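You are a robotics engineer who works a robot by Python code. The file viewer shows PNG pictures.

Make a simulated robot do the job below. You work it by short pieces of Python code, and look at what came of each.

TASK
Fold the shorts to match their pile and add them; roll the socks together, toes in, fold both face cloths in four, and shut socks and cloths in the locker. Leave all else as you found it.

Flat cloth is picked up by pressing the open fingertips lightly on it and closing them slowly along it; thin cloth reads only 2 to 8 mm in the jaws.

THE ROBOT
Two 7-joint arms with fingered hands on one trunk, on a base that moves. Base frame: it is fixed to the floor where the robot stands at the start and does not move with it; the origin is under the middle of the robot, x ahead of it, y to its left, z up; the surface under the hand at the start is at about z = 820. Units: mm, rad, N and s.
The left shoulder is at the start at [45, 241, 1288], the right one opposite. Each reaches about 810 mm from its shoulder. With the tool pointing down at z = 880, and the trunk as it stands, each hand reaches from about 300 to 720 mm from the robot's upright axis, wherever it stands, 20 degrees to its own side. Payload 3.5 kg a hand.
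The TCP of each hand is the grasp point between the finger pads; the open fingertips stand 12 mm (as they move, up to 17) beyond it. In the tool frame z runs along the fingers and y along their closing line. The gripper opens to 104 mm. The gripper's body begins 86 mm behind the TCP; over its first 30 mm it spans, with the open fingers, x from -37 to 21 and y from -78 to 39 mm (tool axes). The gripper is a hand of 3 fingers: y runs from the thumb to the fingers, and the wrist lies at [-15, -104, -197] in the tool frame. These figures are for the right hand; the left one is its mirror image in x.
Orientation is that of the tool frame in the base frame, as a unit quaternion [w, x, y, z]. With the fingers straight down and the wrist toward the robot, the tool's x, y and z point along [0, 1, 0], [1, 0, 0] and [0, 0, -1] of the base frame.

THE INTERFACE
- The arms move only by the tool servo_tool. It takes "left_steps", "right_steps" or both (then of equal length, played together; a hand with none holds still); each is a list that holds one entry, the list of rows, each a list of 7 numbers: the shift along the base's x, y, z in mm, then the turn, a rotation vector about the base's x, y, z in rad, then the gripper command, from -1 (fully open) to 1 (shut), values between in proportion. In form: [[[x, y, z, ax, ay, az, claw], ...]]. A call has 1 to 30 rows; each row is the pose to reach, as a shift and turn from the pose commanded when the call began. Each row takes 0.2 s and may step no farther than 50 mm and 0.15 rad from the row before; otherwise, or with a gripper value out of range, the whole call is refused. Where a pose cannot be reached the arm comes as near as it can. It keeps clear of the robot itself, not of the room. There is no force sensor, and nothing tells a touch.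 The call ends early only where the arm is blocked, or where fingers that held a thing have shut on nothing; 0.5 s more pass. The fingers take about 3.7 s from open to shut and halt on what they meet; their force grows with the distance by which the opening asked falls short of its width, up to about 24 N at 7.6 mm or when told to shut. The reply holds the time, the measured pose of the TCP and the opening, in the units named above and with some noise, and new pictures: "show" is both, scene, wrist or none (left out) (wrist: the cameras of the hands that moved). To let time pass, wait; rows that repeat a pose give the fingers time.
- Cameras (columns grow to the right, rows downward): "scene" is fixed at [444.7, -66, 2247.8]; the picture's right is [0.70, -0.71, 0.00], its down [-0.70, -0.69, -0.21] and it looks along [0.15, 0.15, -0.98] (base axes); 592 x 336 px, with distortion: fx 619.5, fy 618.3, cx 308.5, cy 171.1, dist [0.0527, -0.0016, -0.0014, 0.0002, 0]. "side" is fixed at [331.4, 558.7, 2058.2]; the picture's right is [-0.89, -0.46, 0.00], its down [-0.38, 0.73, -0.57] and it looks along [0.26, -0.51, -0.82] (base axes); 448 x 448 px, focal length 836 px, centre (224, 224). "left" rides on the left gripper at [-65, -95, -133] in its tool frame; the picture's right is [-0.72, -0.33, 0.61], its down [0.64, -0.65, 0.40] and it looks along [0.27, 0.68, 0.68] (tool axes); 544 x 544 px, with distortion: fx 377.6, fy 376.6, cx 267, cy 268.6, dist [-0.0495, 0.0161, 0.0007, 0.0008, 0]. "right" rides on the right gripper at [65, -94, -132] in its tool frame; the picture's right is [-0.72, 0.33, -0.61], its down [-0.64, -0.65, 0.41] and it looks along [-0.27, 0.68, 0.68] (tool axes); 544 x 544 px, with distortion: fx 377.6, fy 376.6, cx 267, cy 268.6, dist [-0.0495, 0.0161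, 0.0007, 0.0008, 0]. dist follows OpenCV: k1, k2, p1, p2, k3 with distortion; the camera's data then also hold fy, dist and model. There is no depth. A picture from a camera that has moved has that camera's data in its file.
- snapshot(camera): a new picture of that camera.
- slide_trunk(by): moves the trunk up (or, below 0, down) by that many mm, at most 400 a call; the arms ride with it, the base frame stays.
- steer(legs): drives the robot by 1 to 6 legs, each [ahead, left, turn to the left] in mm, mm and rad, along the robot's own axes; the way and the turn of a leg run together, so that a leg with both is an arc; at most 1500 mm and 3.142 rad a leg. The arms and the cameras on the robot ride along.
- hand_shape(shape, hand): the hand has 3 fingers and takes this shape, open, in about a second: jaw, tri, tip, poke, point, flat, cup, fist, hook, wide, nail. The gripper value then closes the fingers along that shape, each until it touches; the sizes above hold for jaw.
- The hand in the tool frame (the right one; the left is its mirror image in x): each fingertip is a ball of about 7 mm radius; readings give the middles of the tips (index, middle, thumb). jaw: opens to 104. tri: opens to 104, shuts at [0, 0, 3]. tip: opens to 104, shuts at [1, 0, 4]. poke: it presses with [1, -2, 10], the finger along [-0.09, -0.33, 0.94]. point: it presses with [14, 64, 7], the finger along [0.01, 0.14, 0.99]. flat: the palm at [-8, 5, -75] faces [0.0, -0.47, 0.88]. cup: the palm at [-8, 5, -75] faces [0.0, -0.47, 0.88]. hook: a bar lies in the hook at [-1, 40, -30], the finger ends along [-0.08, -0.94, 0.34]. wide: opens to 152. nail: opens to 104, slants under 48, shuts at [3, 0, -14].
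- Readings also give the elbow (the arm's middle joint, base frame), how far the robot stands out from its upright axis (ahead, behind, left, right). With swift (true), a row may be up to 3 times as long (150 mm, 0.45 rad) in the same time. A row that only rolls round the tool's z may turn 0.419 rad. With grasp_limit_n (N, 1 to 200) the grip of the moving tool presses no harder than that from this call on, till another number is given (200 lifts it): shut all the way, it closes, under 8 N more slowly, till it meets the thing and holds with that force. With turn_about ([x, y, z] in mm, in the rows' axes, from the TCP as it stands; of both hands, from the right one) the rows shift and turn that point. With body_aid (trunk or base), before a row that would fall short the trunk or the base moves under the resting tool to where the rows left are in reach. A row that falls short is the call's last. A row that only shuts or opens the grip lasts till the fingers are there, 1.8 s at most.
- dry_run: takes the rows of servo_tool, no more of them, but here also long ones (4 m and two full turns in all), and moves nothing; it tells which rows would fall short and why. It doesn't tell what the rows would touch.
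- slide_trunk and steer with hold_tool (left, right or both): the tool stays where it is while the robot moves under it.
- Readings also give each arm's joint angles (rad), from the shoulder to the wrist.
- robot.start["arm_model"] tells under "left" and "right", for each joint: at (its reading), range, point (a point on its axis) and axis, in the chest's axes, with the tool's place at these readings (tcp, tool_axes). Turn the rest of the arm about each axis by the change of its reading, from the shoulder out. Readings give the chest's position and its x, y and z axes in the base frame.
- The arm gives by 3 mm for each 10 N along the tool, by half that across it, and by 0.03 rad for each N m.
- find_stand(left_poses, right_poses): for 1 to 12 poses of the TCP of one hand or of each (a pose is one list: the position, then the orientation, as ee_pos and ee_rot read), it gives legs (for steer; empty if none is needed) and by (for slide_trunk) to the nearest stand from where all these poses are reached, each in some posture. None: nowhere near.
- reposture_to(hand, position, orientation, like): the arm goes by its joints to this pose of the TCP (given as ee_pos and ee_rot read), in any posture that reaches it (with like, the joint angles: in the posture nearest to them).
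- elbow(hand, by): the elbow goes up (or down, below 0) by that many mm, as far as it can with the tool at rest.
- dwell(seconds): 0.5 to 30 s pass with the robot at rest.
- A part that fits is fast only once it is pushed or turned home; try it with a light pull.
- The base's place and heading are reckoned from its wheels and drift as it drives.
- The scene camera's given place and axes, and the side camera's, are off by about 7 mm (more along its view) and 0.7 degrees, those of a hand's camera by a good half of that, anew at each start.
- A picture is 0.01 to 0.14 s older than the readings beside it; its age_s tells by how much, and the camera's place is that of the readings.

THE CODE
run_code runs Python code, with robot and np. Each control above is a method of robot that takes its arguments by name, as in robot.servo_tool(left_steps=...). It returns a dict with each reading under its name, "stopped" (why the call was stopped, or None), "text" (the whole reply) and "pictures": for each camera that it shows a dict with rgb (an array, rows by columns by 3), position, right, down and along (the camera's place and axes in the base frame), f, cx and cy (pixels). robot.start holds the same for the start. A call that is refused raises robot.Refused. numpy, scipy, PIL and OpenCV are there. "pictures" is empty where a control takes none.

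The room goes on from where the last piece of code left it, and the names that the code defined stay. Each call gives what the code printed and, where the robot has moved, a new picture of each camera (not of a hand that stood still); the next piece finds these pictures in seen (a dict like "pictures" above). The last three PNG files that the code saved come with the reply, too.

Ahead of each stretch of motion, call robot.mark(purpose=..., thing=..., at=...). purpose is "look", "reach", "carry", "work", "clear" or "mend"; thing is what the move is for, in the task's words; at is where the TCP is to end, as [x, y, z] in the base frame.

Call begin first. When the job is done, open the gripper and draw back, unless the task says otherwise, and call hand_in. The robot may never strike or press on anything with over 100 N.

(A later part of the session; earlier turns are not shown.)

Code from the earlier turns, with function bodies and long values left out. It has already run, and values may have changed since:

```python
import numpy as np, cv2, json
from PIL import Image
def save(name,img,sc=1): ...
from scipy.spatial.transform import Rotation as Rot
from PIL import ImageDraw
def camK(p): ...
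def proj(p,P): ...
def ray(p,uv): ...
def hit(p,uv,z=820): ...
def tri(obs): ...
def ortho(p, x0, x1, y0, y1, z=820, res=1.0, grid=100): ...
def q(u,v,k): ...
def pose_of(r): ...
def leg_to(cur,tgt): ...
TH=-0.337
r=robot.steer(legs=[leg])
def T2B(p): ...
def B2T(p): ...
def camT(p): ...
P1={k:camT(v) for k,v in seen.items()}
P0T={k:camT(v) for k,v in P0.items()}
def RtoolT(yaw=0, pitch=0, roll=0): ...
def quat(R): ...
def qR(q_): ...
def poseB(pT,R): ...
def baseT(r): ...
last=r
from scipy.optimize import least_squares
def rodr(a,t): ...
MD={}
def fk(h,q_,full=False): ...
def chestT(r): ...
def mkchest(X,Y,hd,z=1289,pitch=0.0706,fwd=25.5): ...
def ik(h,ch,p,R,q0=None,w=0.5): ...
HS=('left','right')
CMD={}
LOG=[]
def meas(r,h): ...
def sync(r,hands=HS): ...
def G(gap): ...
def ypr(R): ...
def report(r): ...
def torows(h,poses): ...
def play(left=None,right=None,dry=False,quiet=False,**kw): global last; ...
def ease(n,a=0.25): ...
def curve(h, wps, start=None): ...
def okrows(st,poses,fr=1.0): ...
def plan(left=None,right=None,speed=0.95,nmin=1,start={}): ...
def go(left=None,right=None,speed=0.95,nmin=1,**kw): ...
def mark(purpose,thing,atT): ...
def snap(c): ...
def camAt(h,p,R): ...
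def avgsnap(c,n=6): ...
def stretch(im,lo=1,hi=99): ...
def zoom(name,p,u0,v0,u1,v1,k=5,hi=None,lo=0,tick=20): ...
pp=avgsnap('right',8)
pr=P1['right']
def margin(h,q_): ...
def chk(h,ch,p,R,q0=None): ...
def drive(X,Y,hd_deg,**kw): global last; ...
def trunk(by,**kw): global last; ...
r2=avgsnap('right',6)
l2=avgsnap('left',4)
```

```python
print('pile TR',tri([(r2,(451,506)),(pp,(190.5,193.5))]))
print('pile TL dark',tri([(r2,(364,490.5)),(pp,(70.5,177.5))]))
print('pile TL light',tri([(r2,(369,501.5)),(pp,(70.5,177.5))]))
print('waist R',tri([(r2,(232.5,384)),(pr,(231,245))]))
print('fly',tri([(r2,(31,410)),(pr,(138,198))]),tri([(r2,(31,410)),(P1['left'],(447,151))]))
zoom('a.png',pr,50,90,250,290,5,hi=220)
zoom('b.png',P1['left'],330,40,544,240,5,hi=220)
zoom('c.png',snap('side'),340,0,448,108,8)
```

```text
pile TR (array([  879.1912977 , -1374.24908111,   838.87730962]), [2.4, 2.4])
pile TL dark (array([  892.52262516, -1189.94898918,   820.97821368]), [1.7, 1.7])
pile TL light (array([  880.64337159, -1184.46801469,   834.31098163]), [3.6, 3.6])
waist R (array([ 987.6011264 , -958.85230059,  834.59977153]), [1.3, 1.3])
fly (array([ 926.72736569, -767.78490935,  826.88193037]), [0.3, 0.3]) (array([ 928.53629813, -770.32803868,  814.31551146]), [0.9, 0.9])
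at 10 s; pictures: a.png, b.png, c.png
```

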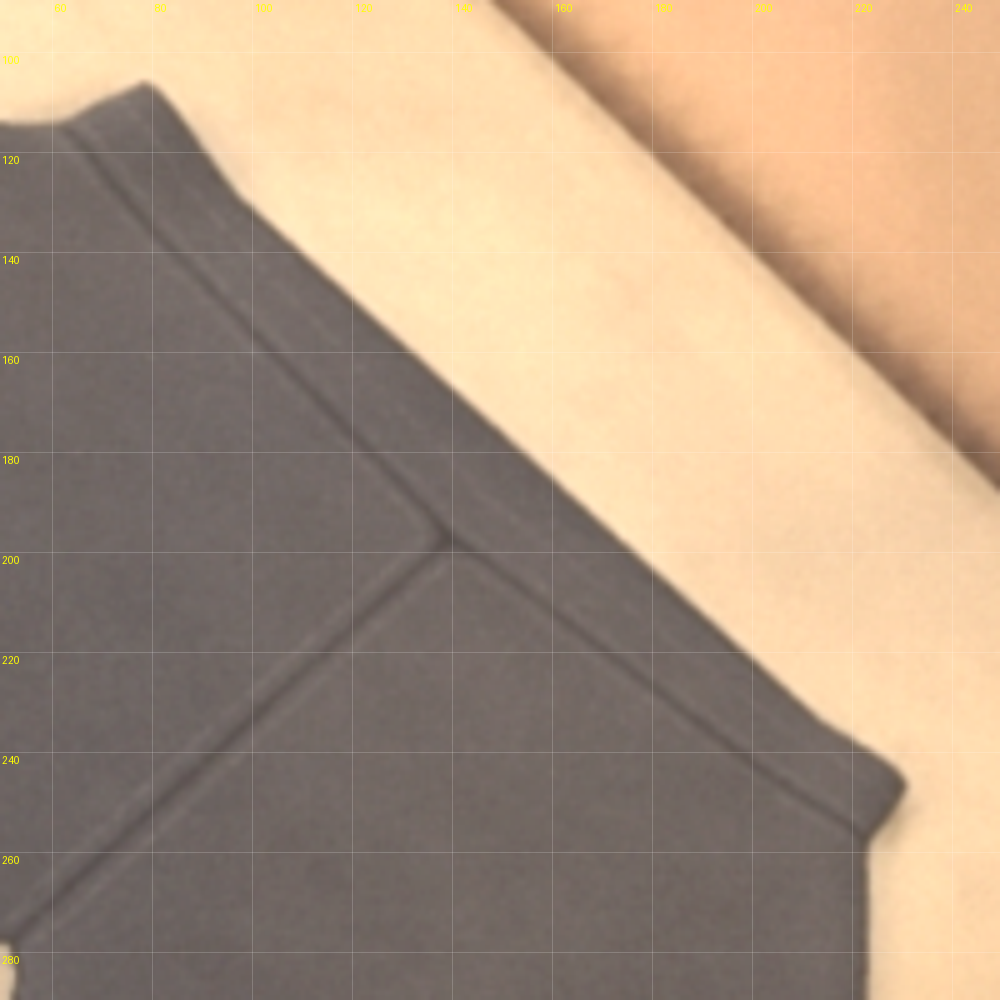

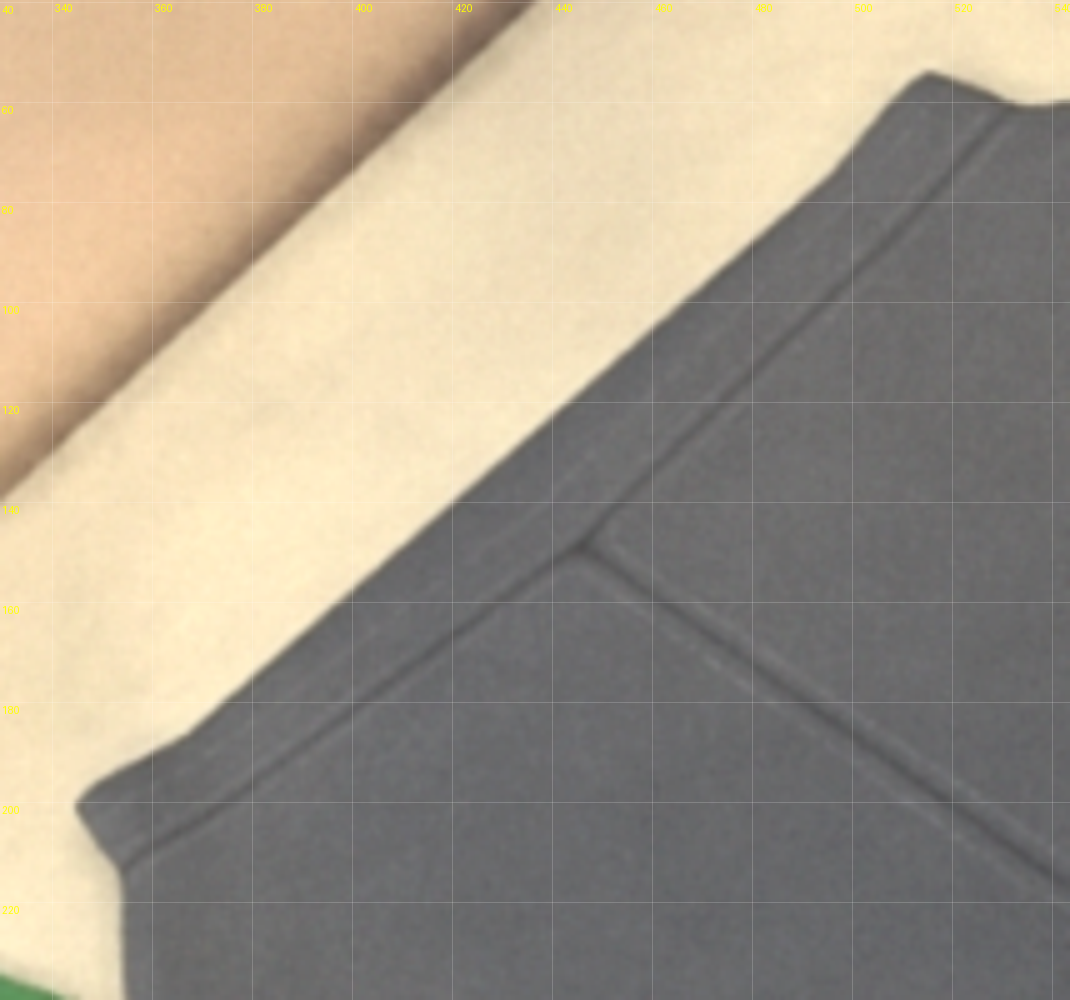

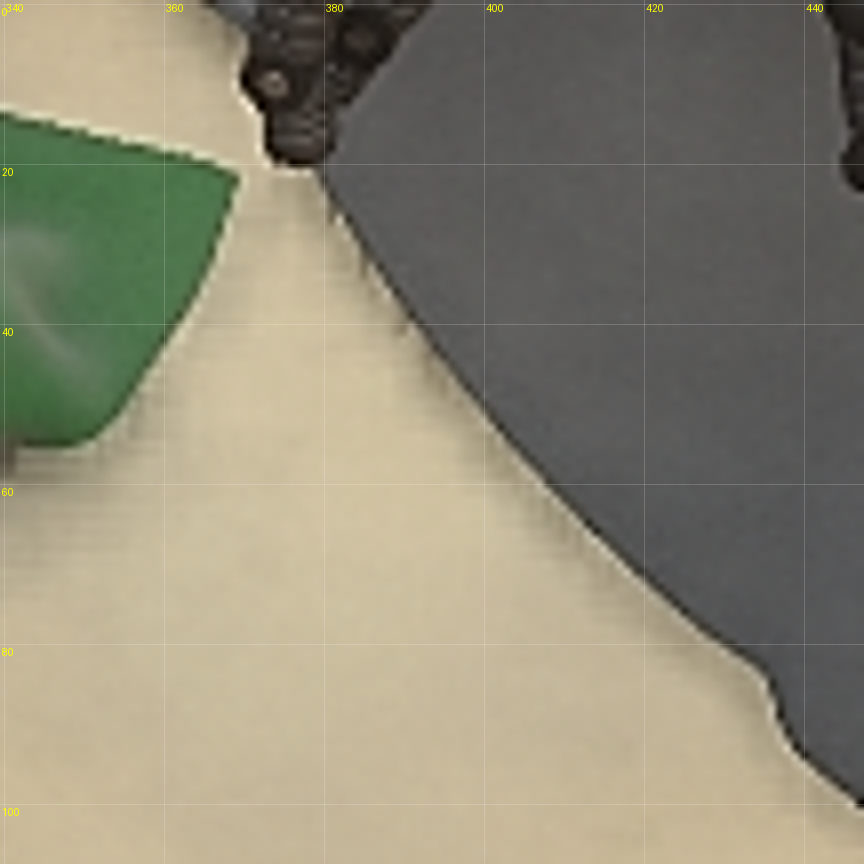

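```python
RL=RtoolT(-72); RR=RtoolT(72)
gL=np.array([535,-481,835.]); gR=np.array([962,-601,835.])
b=baseT(last)
def rot2(p,c,a):
    R=Rot.from_euler('z',a).as_matrix(); c=np.r_[c[:2],0]; return R@(np.array(p,float)-c)+c
C=np.array([1777,-769.]); dth=np.radians(12)
Rz=lambda a: Rot.from_euler('z',a).as_matrix()
eL=rot2([535,-1060,845],C,-dth); eR=rot2([962,-940,845],C,-dth)
print(eL,eR,rot2([b[0],b[1],0],C,dth))
Ls=[(gL+[0,0,60],RL,G(44)),(gL,RL,G(44)),(np.array([535,-639,1070.]),RL,G(44)),(eL+[0,60,80],Rz(-dth)@RL,G(44)),(eL,Rz(-dth)@RL,G(44))]
Rs=[(gR+[0,0,60],RR,G(44)),(gR,RR,G(44)),(np.array([962,-684,960.]),RR,G(44)),(eR+[0,30,50],Rz(-dth)@RR,G(44)),(eR,Rz(-dth)@RR,G(44))]
a=play(left=Ls,right=Rs,dry=True)
```

```text
[ 501.63837786 -795.41463182  845.        ] [ 944.25680627 -766.81521171  845.        ] [ 274.23986781 -995.57896529    0.        ]
5 left hand would fall short: row 4, 5 (row 4: the arm would meet the robot's body; short by 118.0 mm and 0.14 rad; the last pose is in reach with the trunk moved by 100.0 mm; with body_aid the robot looks for a place from which the rows are in reach)
left fingertips at the last pose, as now bent (base frame): [[191.0, -972.0, 842.0], [207.0, -977.0, 841.0], [224.0, -859.0, 843.0]]
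right fingertips at the last pose, as now bent (base frame): [[677.0, -994.0, 842.0], [689.0, -1006.0, 841.0], [593.0, -1074.0, 843.0]]
at 10 s; pictures: scene, side
```

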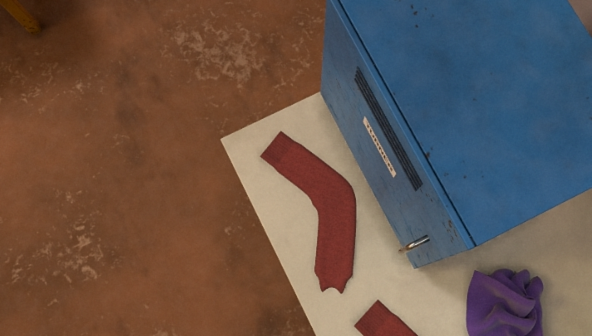

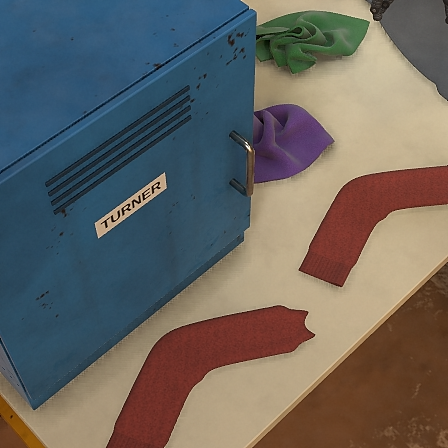

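```python
def asnow(poses,fut):
    # poses to be played at the future stand fut=(X,Y,hd rad) -> the same for the present stand
    b=baseT(last); R=Rz(b[2]-fut[2]); 
    return [(R@(np.array(p,float)-[fut[0],fut[1],0])+[b[0],b[1],0],R@Rr,g) for p,Rr,g in poses]
def dry(left=None,right=None):
    tr={h:v for h,v in(('left',left),('right',right)) if v is not None}
    n=max(len(v) for v in tr.values())
    for h in tr: tr[h]=list(tr[h])+[tr[h][-1]]*(n-len(tr[h]))
    t=robot.dry_run(**{h+'_steps':[torows(h,tr[h])] for h in tr})['text']
    return ' | '.join(l[:210] for l in t.split('\n') if 'fingertips' not in l)
pre=Ls[:3]; preR=Rs[:3]
for fut in[(275,-1000,36),(275,-1060,36),(275,-1120,36),(275,-1060,24),(275,-1120,24),(275,-1180,24)]:
    f=(fut[0],fut[1],np.radians(fut[2]))
    for yaw in(-72,-100):
        R_=RtoolT(yaw)
        print(fut,yaw,dry(left=pre+asnow([([535,-899,1070],R_,0),([535,-1000,925],R_,0),([535,-1060,845],R_,0)],f),right=preR+asnow([([962,-854,960],RR,0),([962,-910,895],RR,0),([962,-940,845],RR,0)],f)))
```

```text
(275, -1000, 36) -72 left hand would fall short: row 5, 6 (row 5: the arm would meet the robot's body; short by 81.0 mm and 0.0 rad; the last pose is in reach with the trunk moved by 100.0 mm; with body_aid the robot looks for a pl
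(275, -1000, 36) -100 every row is in reach
(275, -1060, 36) -72 left hand would fall short: row 6 (row 6: the arm would meet the robot's body; short by 97.0 mm and 0.0 rad; the last pose is in reach with the trunk moved by 50.0 mm; with body_aid the robot looks for a place 
(275, -1060, 36) -100 every row is in reach
(275, -1120, 36) -72 every row is in reach
(275, -1120, 36) -100 every row is in reach
(275, -1060, 24) -72 left hand would fall short: row 6 (row 6: the arm would meet the robot's body; short by 98.0 mm and 0.0 rad; the last pose is in reach with the trunk moved by 50.0 mm; with body_aid the robot looks for a place  | right hand would fall short: row 4 (row 4: the arm is stretched; short by 8.0 mm and 0.0 rad; another posture of the arm reaches the last pose; with body_aid the robot looks for a place from which the rows are 
(275, -1060, 24) -100 right hand would fall short: row 4 (row 4: the arm is stretched; short by 8.0 mm and 0.0 rad; another posture of the arm reaches the last pose; with body_aid the robot looks for a place from which the rows are 
(275, -1120, 24) -72 right hand would fall short: row 4, 5, 6 (row 4: the arm is stretched; short by 75.0 mm and 0.0 rad; the last pose is in reach with the trunk moved by -100.0 mm; with body_aid the robot looks for a place from w
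(275, -1120, 24) -100 right hand would fall short: row 4, 5, 6 (row 4: the arm is stretched; short by 75.0 mm and 0.0 rad; the last pose is in reach with the trunk moved by -100.0 mm; with body_aid the robot looks for a place from w
(275, -1180, 24) -72 right hand would fall short: row 4, 5, 6 (row 4: the arm is stretched; short by 138.0 mm and 0.0 rad; the last pose is in reach with the trunk moved by -200.0 mm; with body_aid the robot looks for a place from 
(275, -1180, 24) -100 right hand would fall short: row 4, 5, 6 (row 4: the arm is stretched; short by 138.0 mm and 0.0 rad; the last pose is in reach with the trunk moved by -200.0 mm; with body_aid the robot looks for a place from
at 10 s; pictures: scene, side
```

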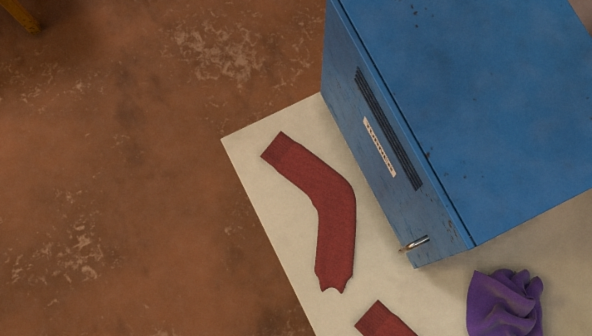

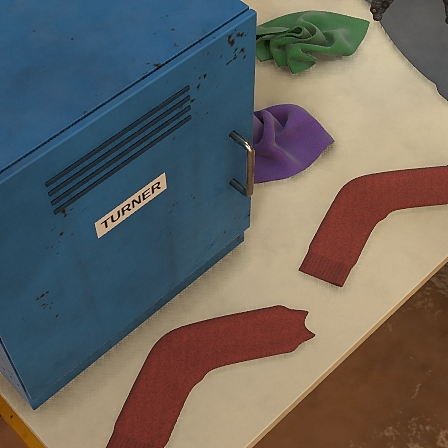

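```python
RL=RtoolT(-80); RR=RtoolT(75)
mark('reach','shorts',gR)
go(left=[([560,-440,990],RtoolT(-55),G(55)),(gL+[0,0,45],RL,G(44))],right=[([950,-640,960],RtoolT(50),G(55)),(gR+[0,0,45],RR,G(44))])
print(last['left_fingertips'],last['right_fingertips'])
def tips(h,r=None):
    r=r or last; p,R=meas(r,h); return p+np.array(r[h+'_fingertips'])@R.T
def overlay(p,pts,name,k=2,col=(255,255,0),hi=None):
    im=p['rgb'].astype(np.float32)
    if hi: im=np.clip(im/hi*255,0,255)
    I=Image.fromarray(im.astype(np.uint8)).resize((int(im.shape[1]*k),int(im.shape[0]*k)),Image.BICUBIC); D=ImageDraw.Draw(I)
    for i,(u,v) in enumerate(proj(p,np.array(pts,float).reshape(-1,3))):
        x,y=(u+.5)*k,(v+.5)*k; D.ellipse([x-4,y-4,x+4,y+4],outline=col); D.text((x+5,y),str(i),fill=col)
    I.save(name)
l3=avgsnap('left',3); r3=avgsnap('right',3)
overlay(l3,list(tips('left'))+[[510,-453,823]],'a.png'); overlay(r3,list(tips('right'))+[[988,-577,830]],'b.png')
save('c.png',np.hstack([ortho(l3,430,700,-700,-400,z=823,res=0.5,grid=50),ortho(r3,830,1100,-720,-420,z=826,res=0.5,grid=50)]))
```

```text
L [ 534.5 -481.   879.7] ypr [-80.    0.1  -0.1] err [-0.5 -0.  -0.3] gap 44.1 q [ 0.97  0.7  -1.11  2.14  1.42 -1.25 -0.59] elb [ 326. -191. 1027.]
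R [ 962.2 -600.4  880.5] ypr [75.1 -0.1  0.1] err [0.2 0.6 0.5] gap 44.5 q [ 1.26  0.36 -0.72  0.72  1.25 -1.18 -0.82] elb [ 703. -837. 1078.]
t 14.4 base [ 2.60442e+02 -6.78021e+02  4.23000e-01] chest [ 305.4 -656.2 1187.7]
[[-6.6, 28.9, 4.4], [11.1, 28.6, 4.3], [0.0, -30.1, 3.4]] [[6.3, 28.7, 4.4], [-11.3, 29.6, 4.1], [-0.4, -30.0, 3.1]]
at 14 s; pictures: scene, right, left, side, a.png, b.png, c.png
```

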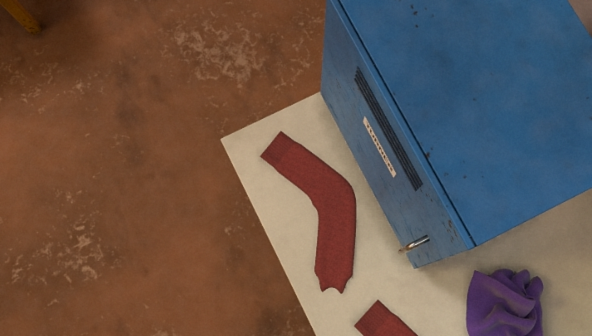

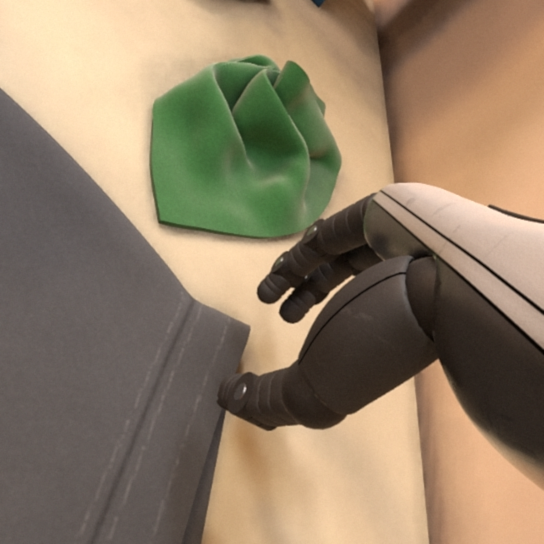

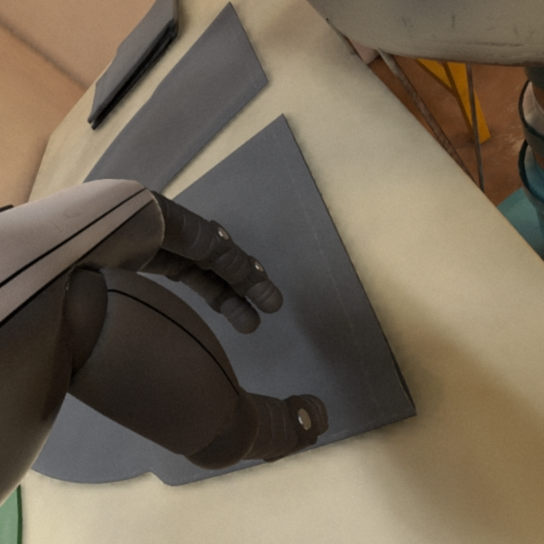

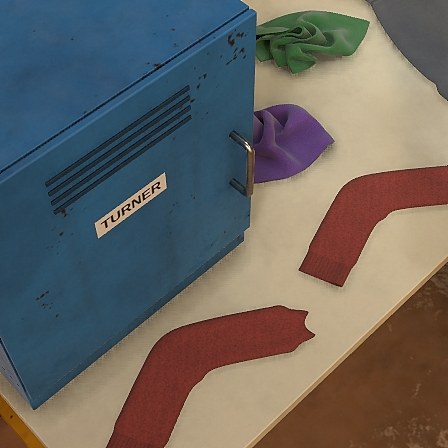

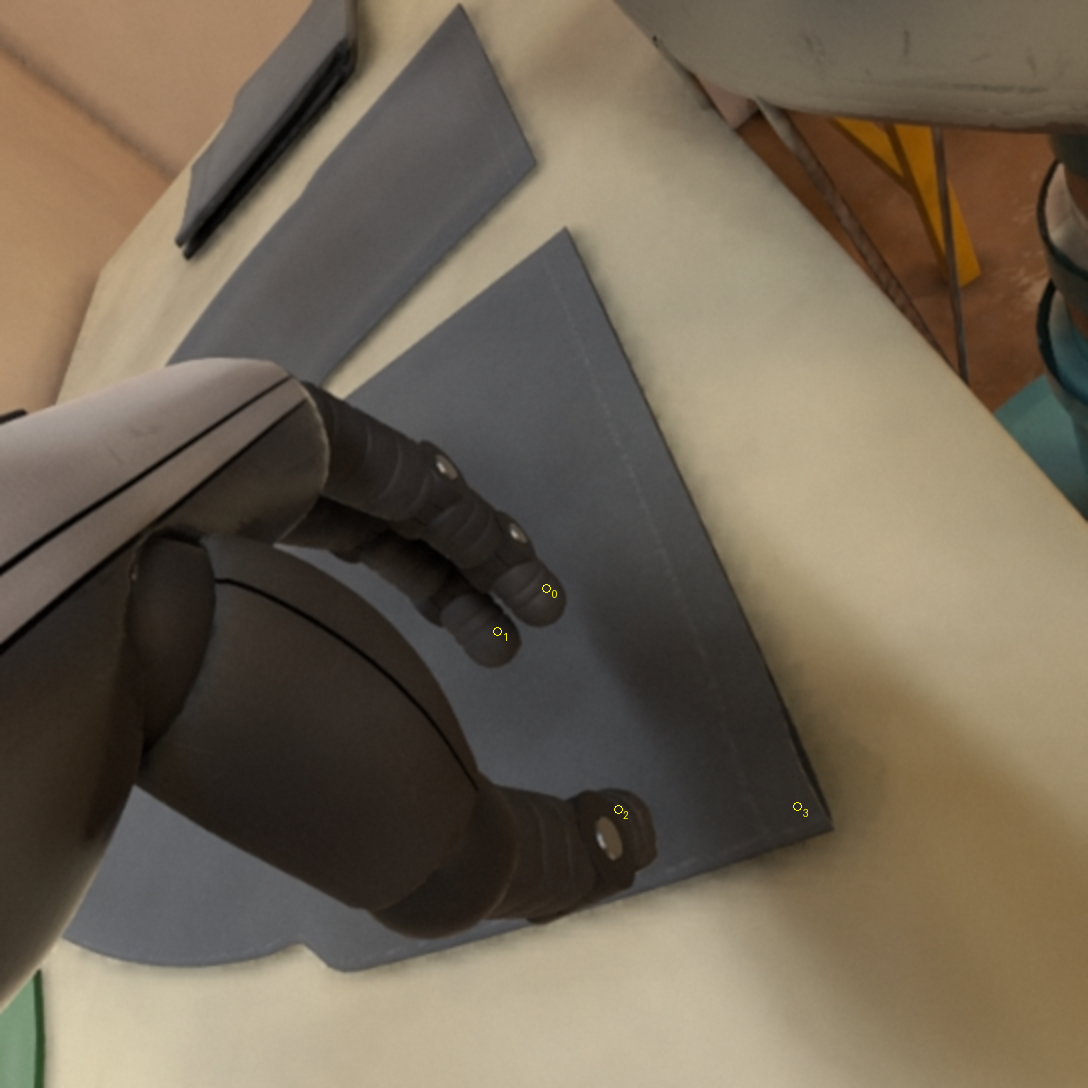

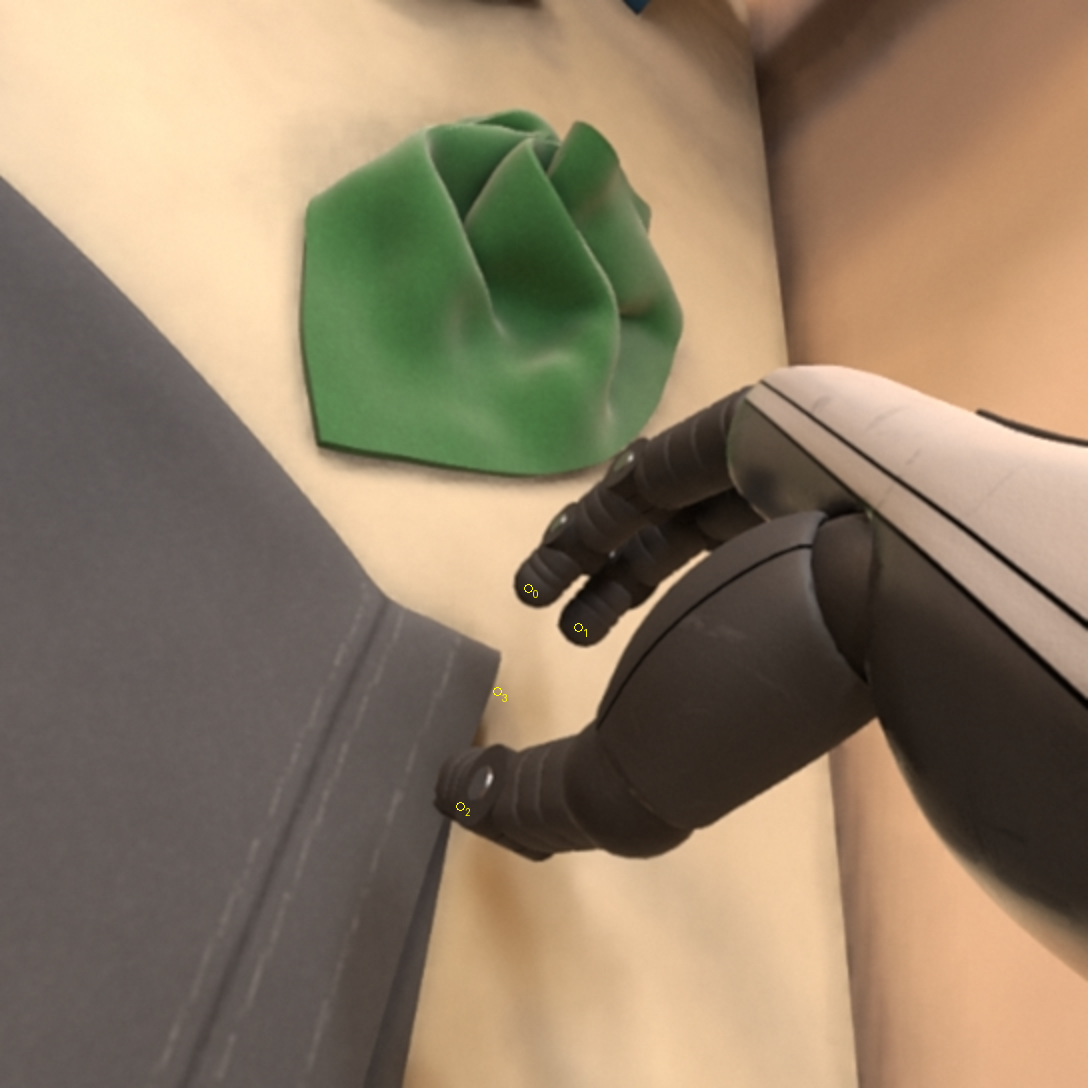

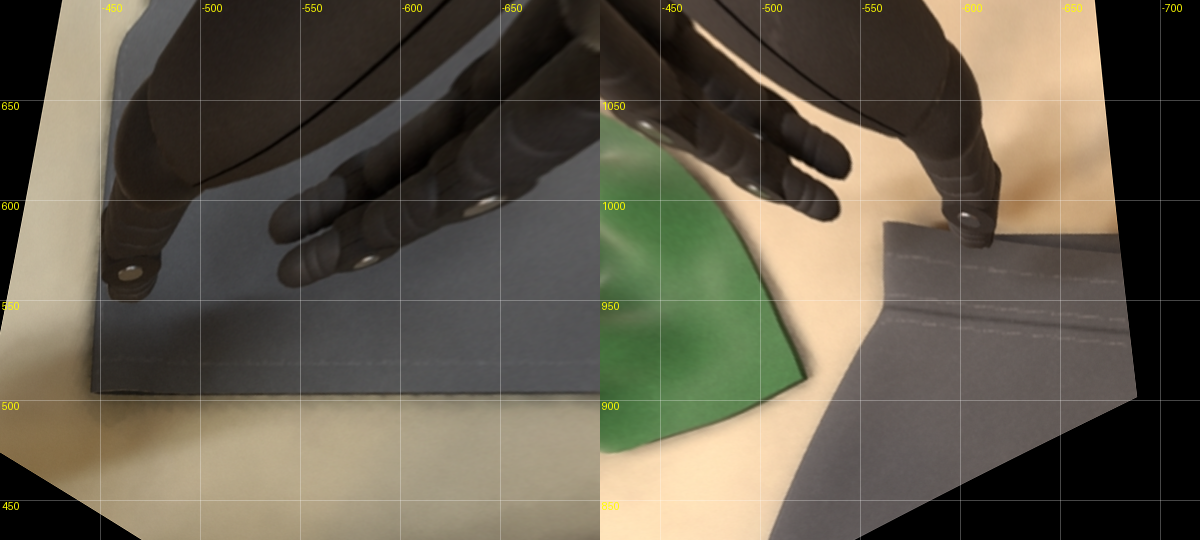

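```python
def sheet(name,items,hw=12,k=9,cols=5,hi=None):
    W=2*hw*k; rows=int(np.ceil(len(items)/cols)); S=Image.new('RGB',(cols*(W+4),rows*(W+4)))
    for i,(lab,p,(u,v)) in enumerate(items):
        M=np.array([[1/k,0,u-hw+0.5/k],[0,1/k,v-hw+0.5/k]])
        im=cv2.warpAffine(p['rgb'],M,(W,W),flags=cv2.INTER_CUBIC|cv2.WARP_INVERSE_MAP)
        im=stretch(im,0.5,99.5).astype(np.uint8)
        I=Image.fromarray(im); D=ImageDraw.Draw(I,'RGBA')
        for t in(-10,-5,0,5,10):
            a=140 if t==0 else 50
            D.line([(W/2+t*k,0),(W/2+t*k,W)],fill=(0,255,255,a)); D.line([(0,W/2+t*k),(W,W/2+t*k)],fill=(0,255,255,a))
        D.text((2,2),f"{lab} {u:.1f},{v:.1f}",fill=(255,0,0))
        S.paste(I,((i%cols)*(W+4),(i//cols)*(W+4)))
    S.save(name)
pl=P1['left']; pl['name']='left'; pr['name']='right'; s1=P1['side']
items=[('hemL',l3,(415.5,414)),('hemL',pl,(443,473)),('hemLi',l3,(283,113.5)),('hemRi',l3,(268,81)),('hemR',l3,(229.5,2)),
('hemR',pr,(155.5,520.5)),('hemR',pp,(5,492)),('wL',r3,(249.5,326)),('wL',pl,(345,200.5)),('wL',pr,(79,106)),
('g',r3,(159,222)),('g',pl,(346,241)),('g',pr,(26,104)),('g',s1,(369.3,21.5)),('g',P0T['right'],(387.5,527.5)),
('li',l3,(269.5,297.5)),('lm',l3,(246.5,320.5)),('ri',r3,(269.5,291)),('rm',r3,(292,310.5)),('pu',l2,(409.5,357)),
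('pu',s1,(334,141)),('pu',P0T['right'],(252.5,476.5)),('li',pl,(252,261)),('lm',pl,(231,281)),('ri',pr,(286,257))]
sheet('a.png',items)
zoom('b.png',l3,70,0,200,140,8,hi=160)
```

```text
at 14 s; pictures: a.png, b.png
```

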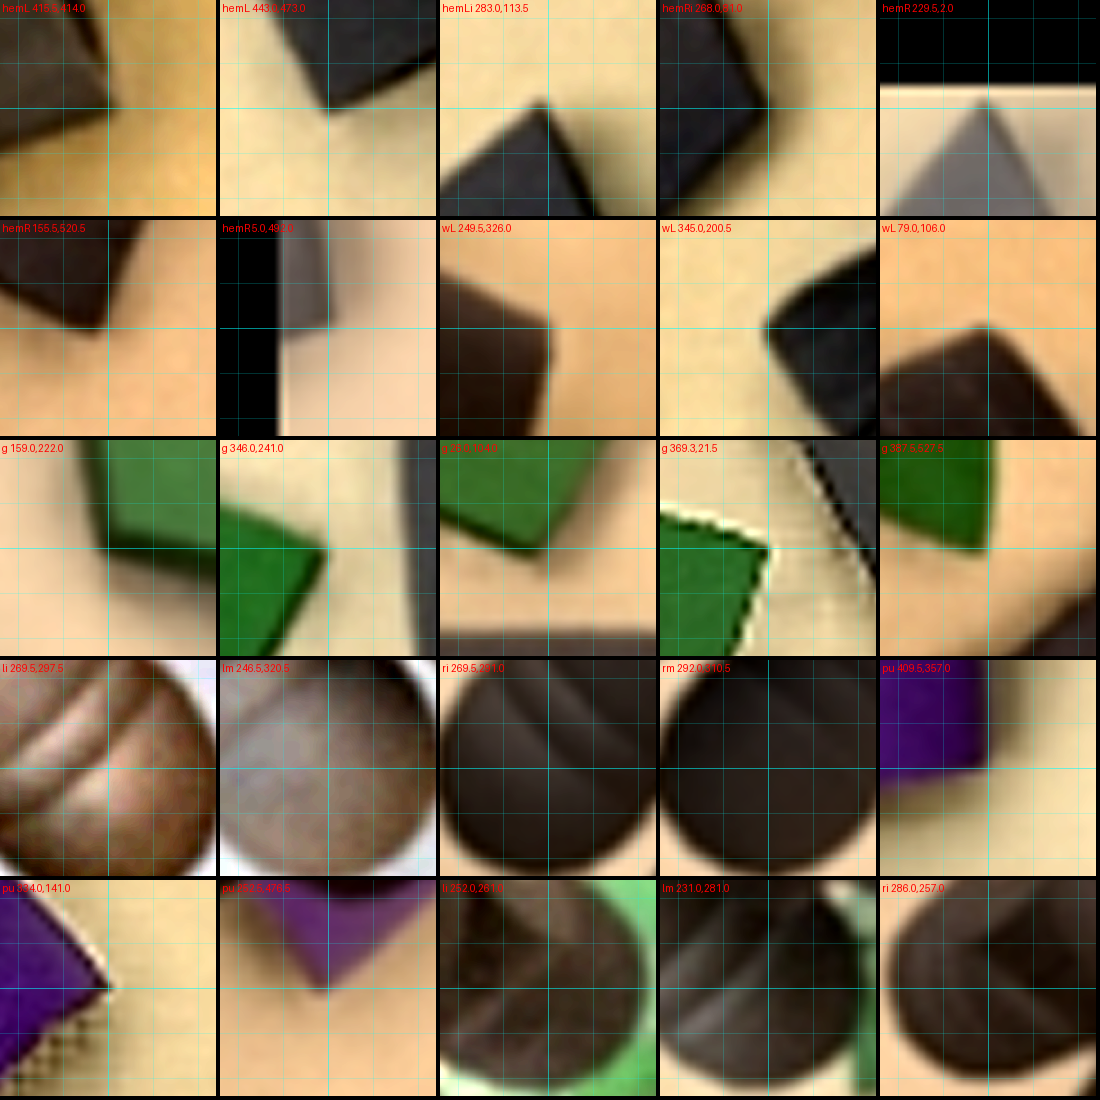

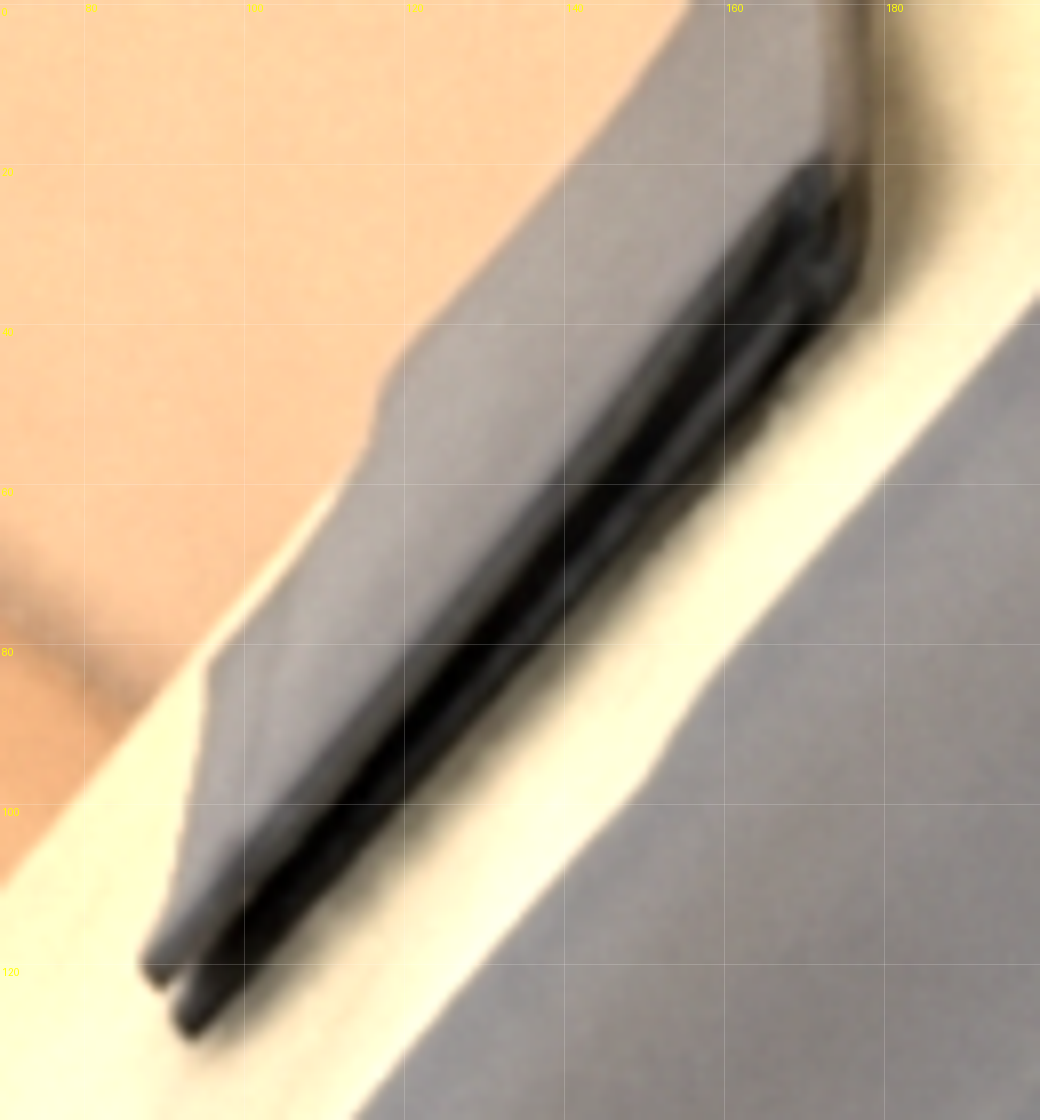

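```python
for k,v in P0T.items(): v['name']=k; v['stand']=0
for k,v in P1.items(): v['name']=k; v['stand']=1 if k in HS else 0
pp['stand']=1
for v in(r2,l2,l3,r3): v['stand']=2
sc0,sd0,rc0,lc0=P0T['scene'],P0T['side'],P0T['right'],P0T['left']
OBS={
'hemL':[(l3,(416,414)),(pl,(443,473.5))],
'hemR':[(l3,(229.7,1.2)),(pr,(155.7,521.3)),(pp,(6,492))],
'wL':[(r3,(250.3,325.5)),(pl,(344.6,200.5)),(pr,(79,105.6))],
'wR':[(r2,(232.7,384)),(pr,(231,246)),(pl,(515.5,53.5))],
'fly':[(r2,(31,409)),(pr,(139,197.5)),(pl,(446,149))],
'g':[(r3,(159,221.5)),(pl,(346,241.3)),(pr,(26,104)),(s1,(369.4,21.5)),(rc0,(387.5,527.8))],
'pu':[(l2,(409.5,357)),(s1,(334.5,141)),(rc0,(252.3,477))],
'pileTR':[(r2,(451,506)),(pp,(190.5,193.5)),(l3,(95.5,82.5))],
'lockBL':[(sd0,q(86,1025,2.5)),(lc0,(353,282))],
'lockBR':[(sd0,q(609,603,2.5)),(rc0,q(265,702,2))],
'doorTR':[(sc0,q(1175,622,2.5)),(sd0,q(640,38,2.5)),(rc0,q(914,260,2))],
'cuff2':[(s1,(299,270)),(rc0,q(152,823,2)),(sc0,q(945,750,2.5))],
'cuff2b':[(s1,(341,287)),(rc0,q(68,942,2)),(sc0,q(887,817,2.5))],
'cuff1':[(sc0,q(703,328,2.5)),(lc0,(384,347))],
'cuff1b':[(sc0,q(651,390,2.5)),(lc0,(418,386))],
'tabFL':[(sc0,(221,139)),(lc0,(376,446.5))],
'lab1':[(sc0,q(988,443,2.5)),(sd0,q(417,471,2.5)),(rc0,q(284,246,2))],
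'lab2':[(sd0,q(246,596,2.5)),(lc0,(357,111.5))],
'lab3':[(sd0,q(237,557,2.5)),(lc0,(340.5,85.5))],
'lab4':[(sd0,q(413,431,2.5)),(rc0,q(315,192,2))],
}
FLAT={'hemL':3,'hemR':3,'fly':4,'g':3,'lockBL':0,'lockBR':0,'cuff2':3,'cuff2b':3,'cuff1':3,'cuff1b':3,'tabFL':0}
def toolpt(h,pic,loc):
    # point fixed in the tool, seen from this picture's camera
    p,R=pic['tool']; return p+R@np.array(loc,float)
pl['tool']=meas(r,'left') if 'tool' not in pl else pl['tool']; pr['tool']=meas(r,'right')
FT=[(l3,[-6.6,28.9,4.4],(269.7,298.5)),(l3,[11.1,28.6,4.3],(246,320.3)),(r3,[6.3,28.7,4.4],(269.8,290.5)),(r3,[-11.3,29.6,4.1],(292,310)),
    (pl,[-6.2,57.8,2.7],(252.3,261)),(pl,[11.1,58.7,4.1],(230.8,281)),(pr,[5.9,58.3,3.2],(286.3,256))]
CAL={c:np.zeros(6) for c in('left','right','side','scene')}; DR={}
def corr(p,cal=None,dr=None):
    cal=CAL if cal is None else cal; dr=DR if dr is None else dr
    o=dict(p); R=np.array([p['right'],p['down'],p['along']]); x=cal[p['name']]
    c=p['position']+R.T@x[:3]; R=Rot.from_rotvec(x[3:]).as_matrix()@R
    d=dr.get(p.get('stand',None))
    if d is not None:
        Q=Rz(d[2]); c0=np.array([300,-500,0.]); c=Q@(c-c0)+c0+[d[0],d[1],0]; R=R@Q.T
    o['position']=c; o['right'],o['down'],o['along']=R; return o
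def ba(ref,stands,zprior=(820,6),verbose=True):
    names=list(OBS); X0=np.array([tri(OBS[n])[0] for n in names]); cams=list(CAL); st=[k for k in stands if k!=ref]
    def unpack(x):
        cal={c:x[6*i:6*i+6]*[1,1,1,1e-3,1e-3,1e-3] for i,c in enumerate(cams)}; o=24
        dr={k:x[o+3*i:o+3*i+3]*[1,1,1e-3] for i,k in enumerate(st)}; o+=3*len(st)
        return cal,dr,x[o],x[o+1:].reshape(-1,3)
    def f(x):
        cal,dr,zt,X=unpack(x); res=[]; cache={}
        for n,P in zip(names,X):
            for p,uv in OBS[n]:
                if id(p) not in cache: cache[id(p)]=corr(p,cal,dr)
                res+=list((proj(cache[id(p)],P)-uv)/0.8)
            if n in FLAT: res.append((P[2]-zt-FLAT[n])/1.5)
        for p,loc,uv in FT: res+=list((proj(corr(p,cal,{}),toolpt(0,p,loc))-uv)/1.2)
        for c in cams:
            k=1 if c in('side','scene') else 0.55
            res+=list(cal[c][:3]/(np.array([5,5,9])*k))+list(cal[c][3:]/(0.009*k))
        dd=dict(dr); dd[ref]=np.zeros(3); ks=sorted(dd)
        for a,b_ in zip(ks[:-1],ks[1:]): res+=list((dd[a]-dd[b_])/[8,8,0.008])
        res.append((zt-zprior[0])/zprior[1]); return np.array(res)
    x0=np.r_[np.zeros(24+3*len(st)),820,X0.ravel()]
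    o=least_squares(f,x0,loss='soft_l1'); cal,dr,zt,X=unpack(o.x)
    if verbose:
        for c in cams: print(c,np.round(cal[c][:3],1),np.round(np.degrees(cal[c][3:]),2))
        print({k:np.round(v*[1,1,57.3],2) for k,v in dr.items()},'zt',zt)
        for n,P in zip(names,X): print(n,np.round(P,1),[round(float(np.linalg.norm(proj(corr(p,cal,dr),P)-uv)),1) for p,uv in OBS[n]])
    return cal,dr,zt,dict(zip(names,X))
CAL,DR,ZT,PT=ba(2,[0,1,2])
```

```text
left [ 1.  -2.1  7.6] [ 0.15  0.24 -0.15]
right [-2.2  0.7 -8.8] [0.05 0.11 0.39]
side [0.6 0.7 1.7] [ 0.21  0.18 -0.42]
scene [ 1.9  2.9 -2.7] [-0.34 -0.21 -0.3 ]
{0: array([-11.73,   7.08,   0.39]), 1: array([-4.6 , -1.1 ,  0.17])} zt 821.6650625406957
hemL [ 504.6 -449.7  824.7] [0.0, 0.1]
hemR [  507.8 -1082.    826.1] [0.7, 2.0, 0.4]
wL [ 980.8 -570.8  835.6] [0.1, 0.1, 0.4]
wR [ 983.9 -958.6  828.9] [0.3, 0.4, 0.7]
fly [ 921.4 -763.1  825. ] [0.2, 0.9, 0.1]
g [ 906.6 -524.9  824.7] [0.3, 0.7, 0.8, 0.5, 0.2]
pu [ 729.2 -219.4  829.8] [0.0, 0.3, 0.2]
pileTR [  873.9 -1363.6   845.2] [0.1, 0.3, 0.7]
lockBL [685.4 517.9 821.3] [0.4, 0.5]
lockBR [689.6  61.1 821.4] [0.9, 0.5]
doorTR [ 675.1   61.7 1347.1] [0.4, 0.7, 0.4]
cuff2 [577.6  36.3 824.8] [0.4, 0.3, 0.1]
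cuff2b [504.3   8.1 824.6] [0.2, 0.1, 0.5]
cuff1 [551.7 488.7 824.7] [0.1, 0.0]
cuff1b [481.6 453.9 824.7] [0.6, 0.3]
tabFL [414.  535.2 821.7] [0.7, 0.4]
lab1 [ 672.6  229.3 1142.8] [0.2, 0.2, 0.0]
lab2 [ 672.   349.  1141.9] [0.5, 0.3]
lab3 [ 673.   348.3 1176.4] [0.4, 0.2]
lab4 [ 672.   229.3 1178. ] [0.2, 0.1]
at 14 s; pictures: none, as the robot has not moved
```

```python
STAND=2
def S(c,n=3):
    p=avgsnap(c,n); p['stand']=STAND if c in HS else 0; return p
gL=np.array([529,-477,832.]); gR=np.array([955,-594,832.])
go(left=[(gL+[0,0,18],RL),(gL,RL)],right=[(gR+[0,0,18],RR),(gR,RR)],nmin=5)
print(last['left_fingertips'],last['right_fingertips'])
```

```text
L [ 529.3 -477.4  833.2] ypr [-79.9   0.2  -0.1] err [ 0.3 -0.4  1.2] gap 43.7 q [ 0.88  0.72 -1.15  2.08  1.36 -1.18 -0.69] elb [ 309. -195. 1012.]
R [ 954.9 -594.1  833.5] ypr [75.  -0.1  0.1] err [-0.1 -0.1  1.5] gap 44.9 q [ 1.21  0.31 -0.71  0.63  1.24 -1.09 -0.89] elb [ 696. -825. 1062.]
t 15.8 base [ 2.60442e+02 -6.78021e+02  4.23000e-01] chest [ 304.9 -656.3 1187.8]
[[-5.8, 27.5, 4.1], [11.1, 28.6, 4.3], [0.0, -30.1, 3.4]] [[6.3, 28.7, 4.4], [-11.3, 29.6, 4.1], [-0.4, -30.0, 3.1]]
at 16 s; pictures: scene, right, left, side
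```

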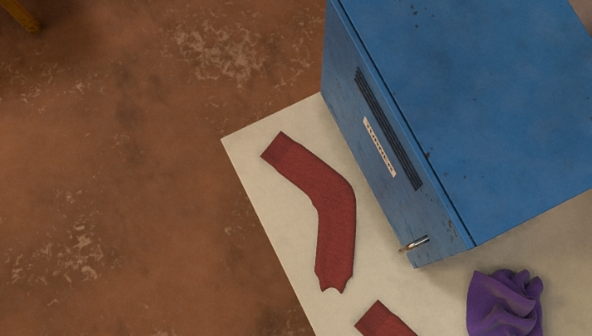

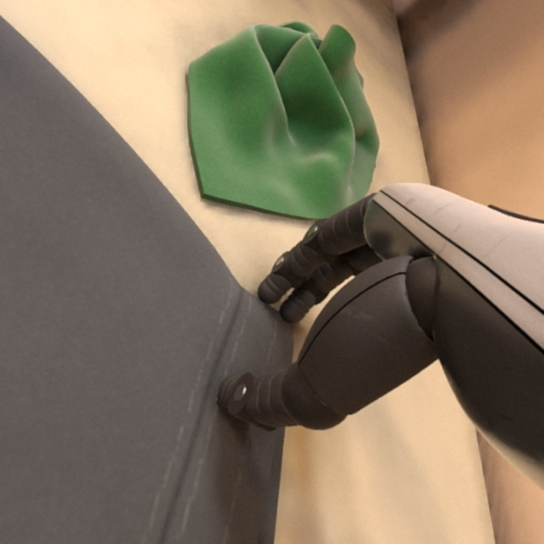

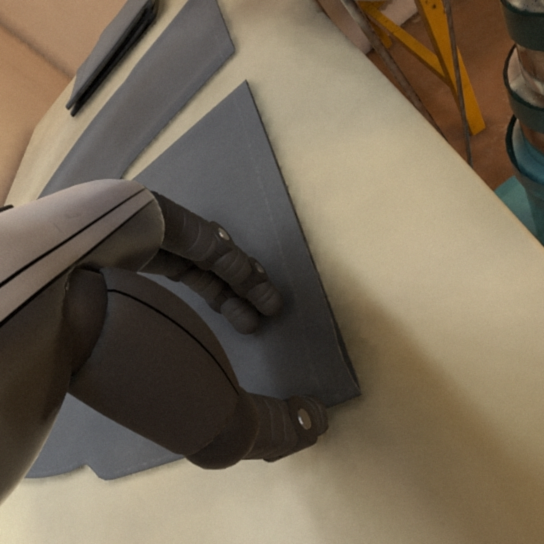

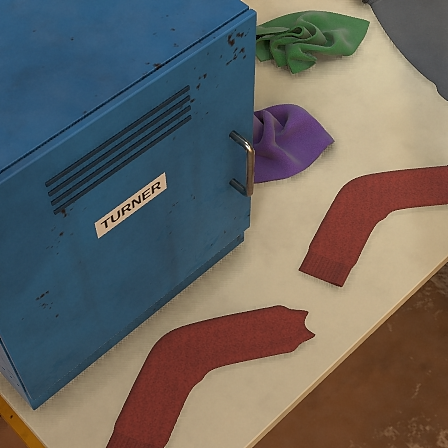

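```python
def pinch(hands,dz=-0.7,n=2,**kw):
    tr={h:[(CMD[h][0]+[0,0,dz],CMD[h][1],1.0)]*n for h in hands}
    return play(**tr,**kw)
pinch(HS,n=9)
print(last['left_fingertips'],last['right_fingertips'])
```

```text
L [ 529.4 -478.6  834. ] ypr [-79.9   0.3   0.1] err [ 0.4 -1.6  2.7] gap 0.0 q [ 0.88  0.71 -1.15  2.08  1.35 -1.18 -0.68] elb [ 310. -195. 1011.]
R [ 954.3 -593.7  834.7] ypr [75.  -0.1  0.1] err [-0.7  0.3  3.4] gap 0.0 q [ 1.21  0.31 -0.71  0.63  1.24 -1.09 -0.89] elb [ 696. -825. 1063.]
t 20.0 base [ 2.60442e+02 -6.78021e+02  4.23000e-01] chest [ 304.5 -656.7 1187.8]
[[-6.4, 5.4, 5.2], [11.4, 4.6, 4.4], [-0.2, -9.3, 3.8]] [[7.3, 2.7, 4.1], [-12.8, 1.0, 4.1], [1.7, -14.6, 3.8]]
at 20 s; pictures: scene, right, left, side
```

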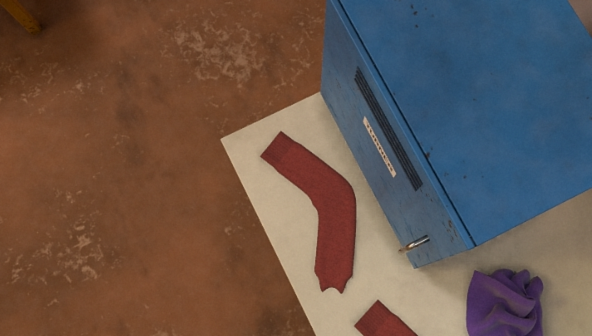

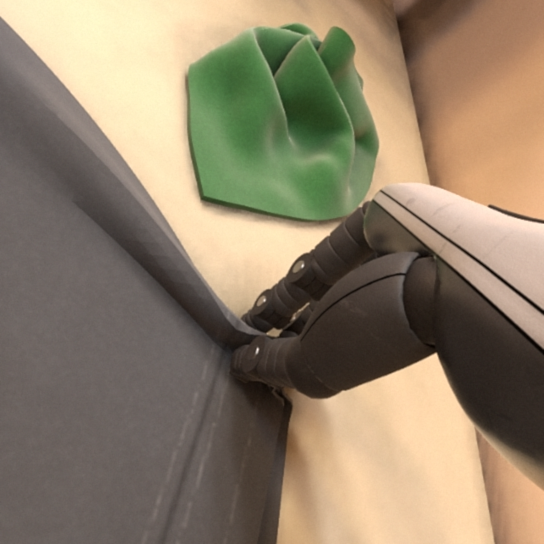

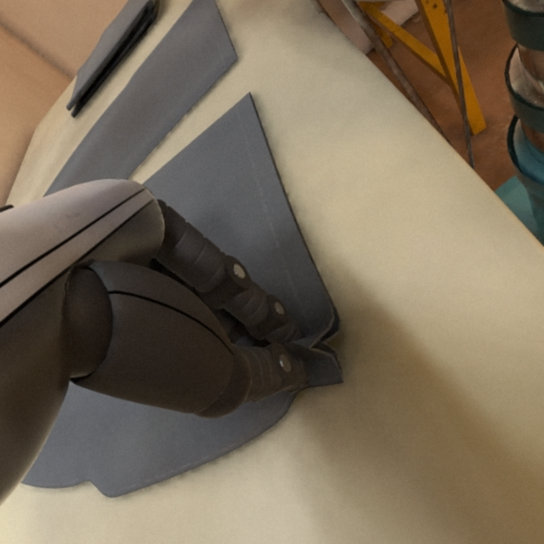

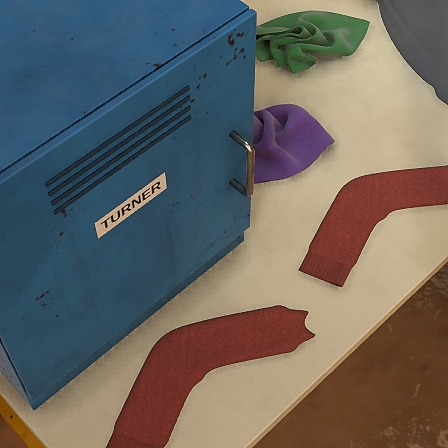

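```python
l4=S('left'); r4=S('right')
save('a.png',np.hstack([ortho(corr(l3),430,900,-1150,-400,z=825,res=1.3,grid=50),ortho(corr(l4),430,900,-1150,-400,z=825,res=1.3,grid=50)]))
zoom('b.png',l4,200,260,400,460,5,hi=170)
zoom('c.png',r4,160,260,360,460,5,hi=170)
print(hit(corr(l3),(283,113),825),hit(corr(l3),(268.5,81),825),hit(corr(l4),(251,92),825),hit(corr(l4),(237.5,61),825))
```

```text
[ 504.06007385 -725.07820632  825.        ] [ 503.98473262 -792.98467163  825.        ] [ 503.93067234 -700.40477615  825.        ] [ 505.88731026 -767.25738671  825.        ]
at 20 s; pictures: a.png, b.png, c.png
```

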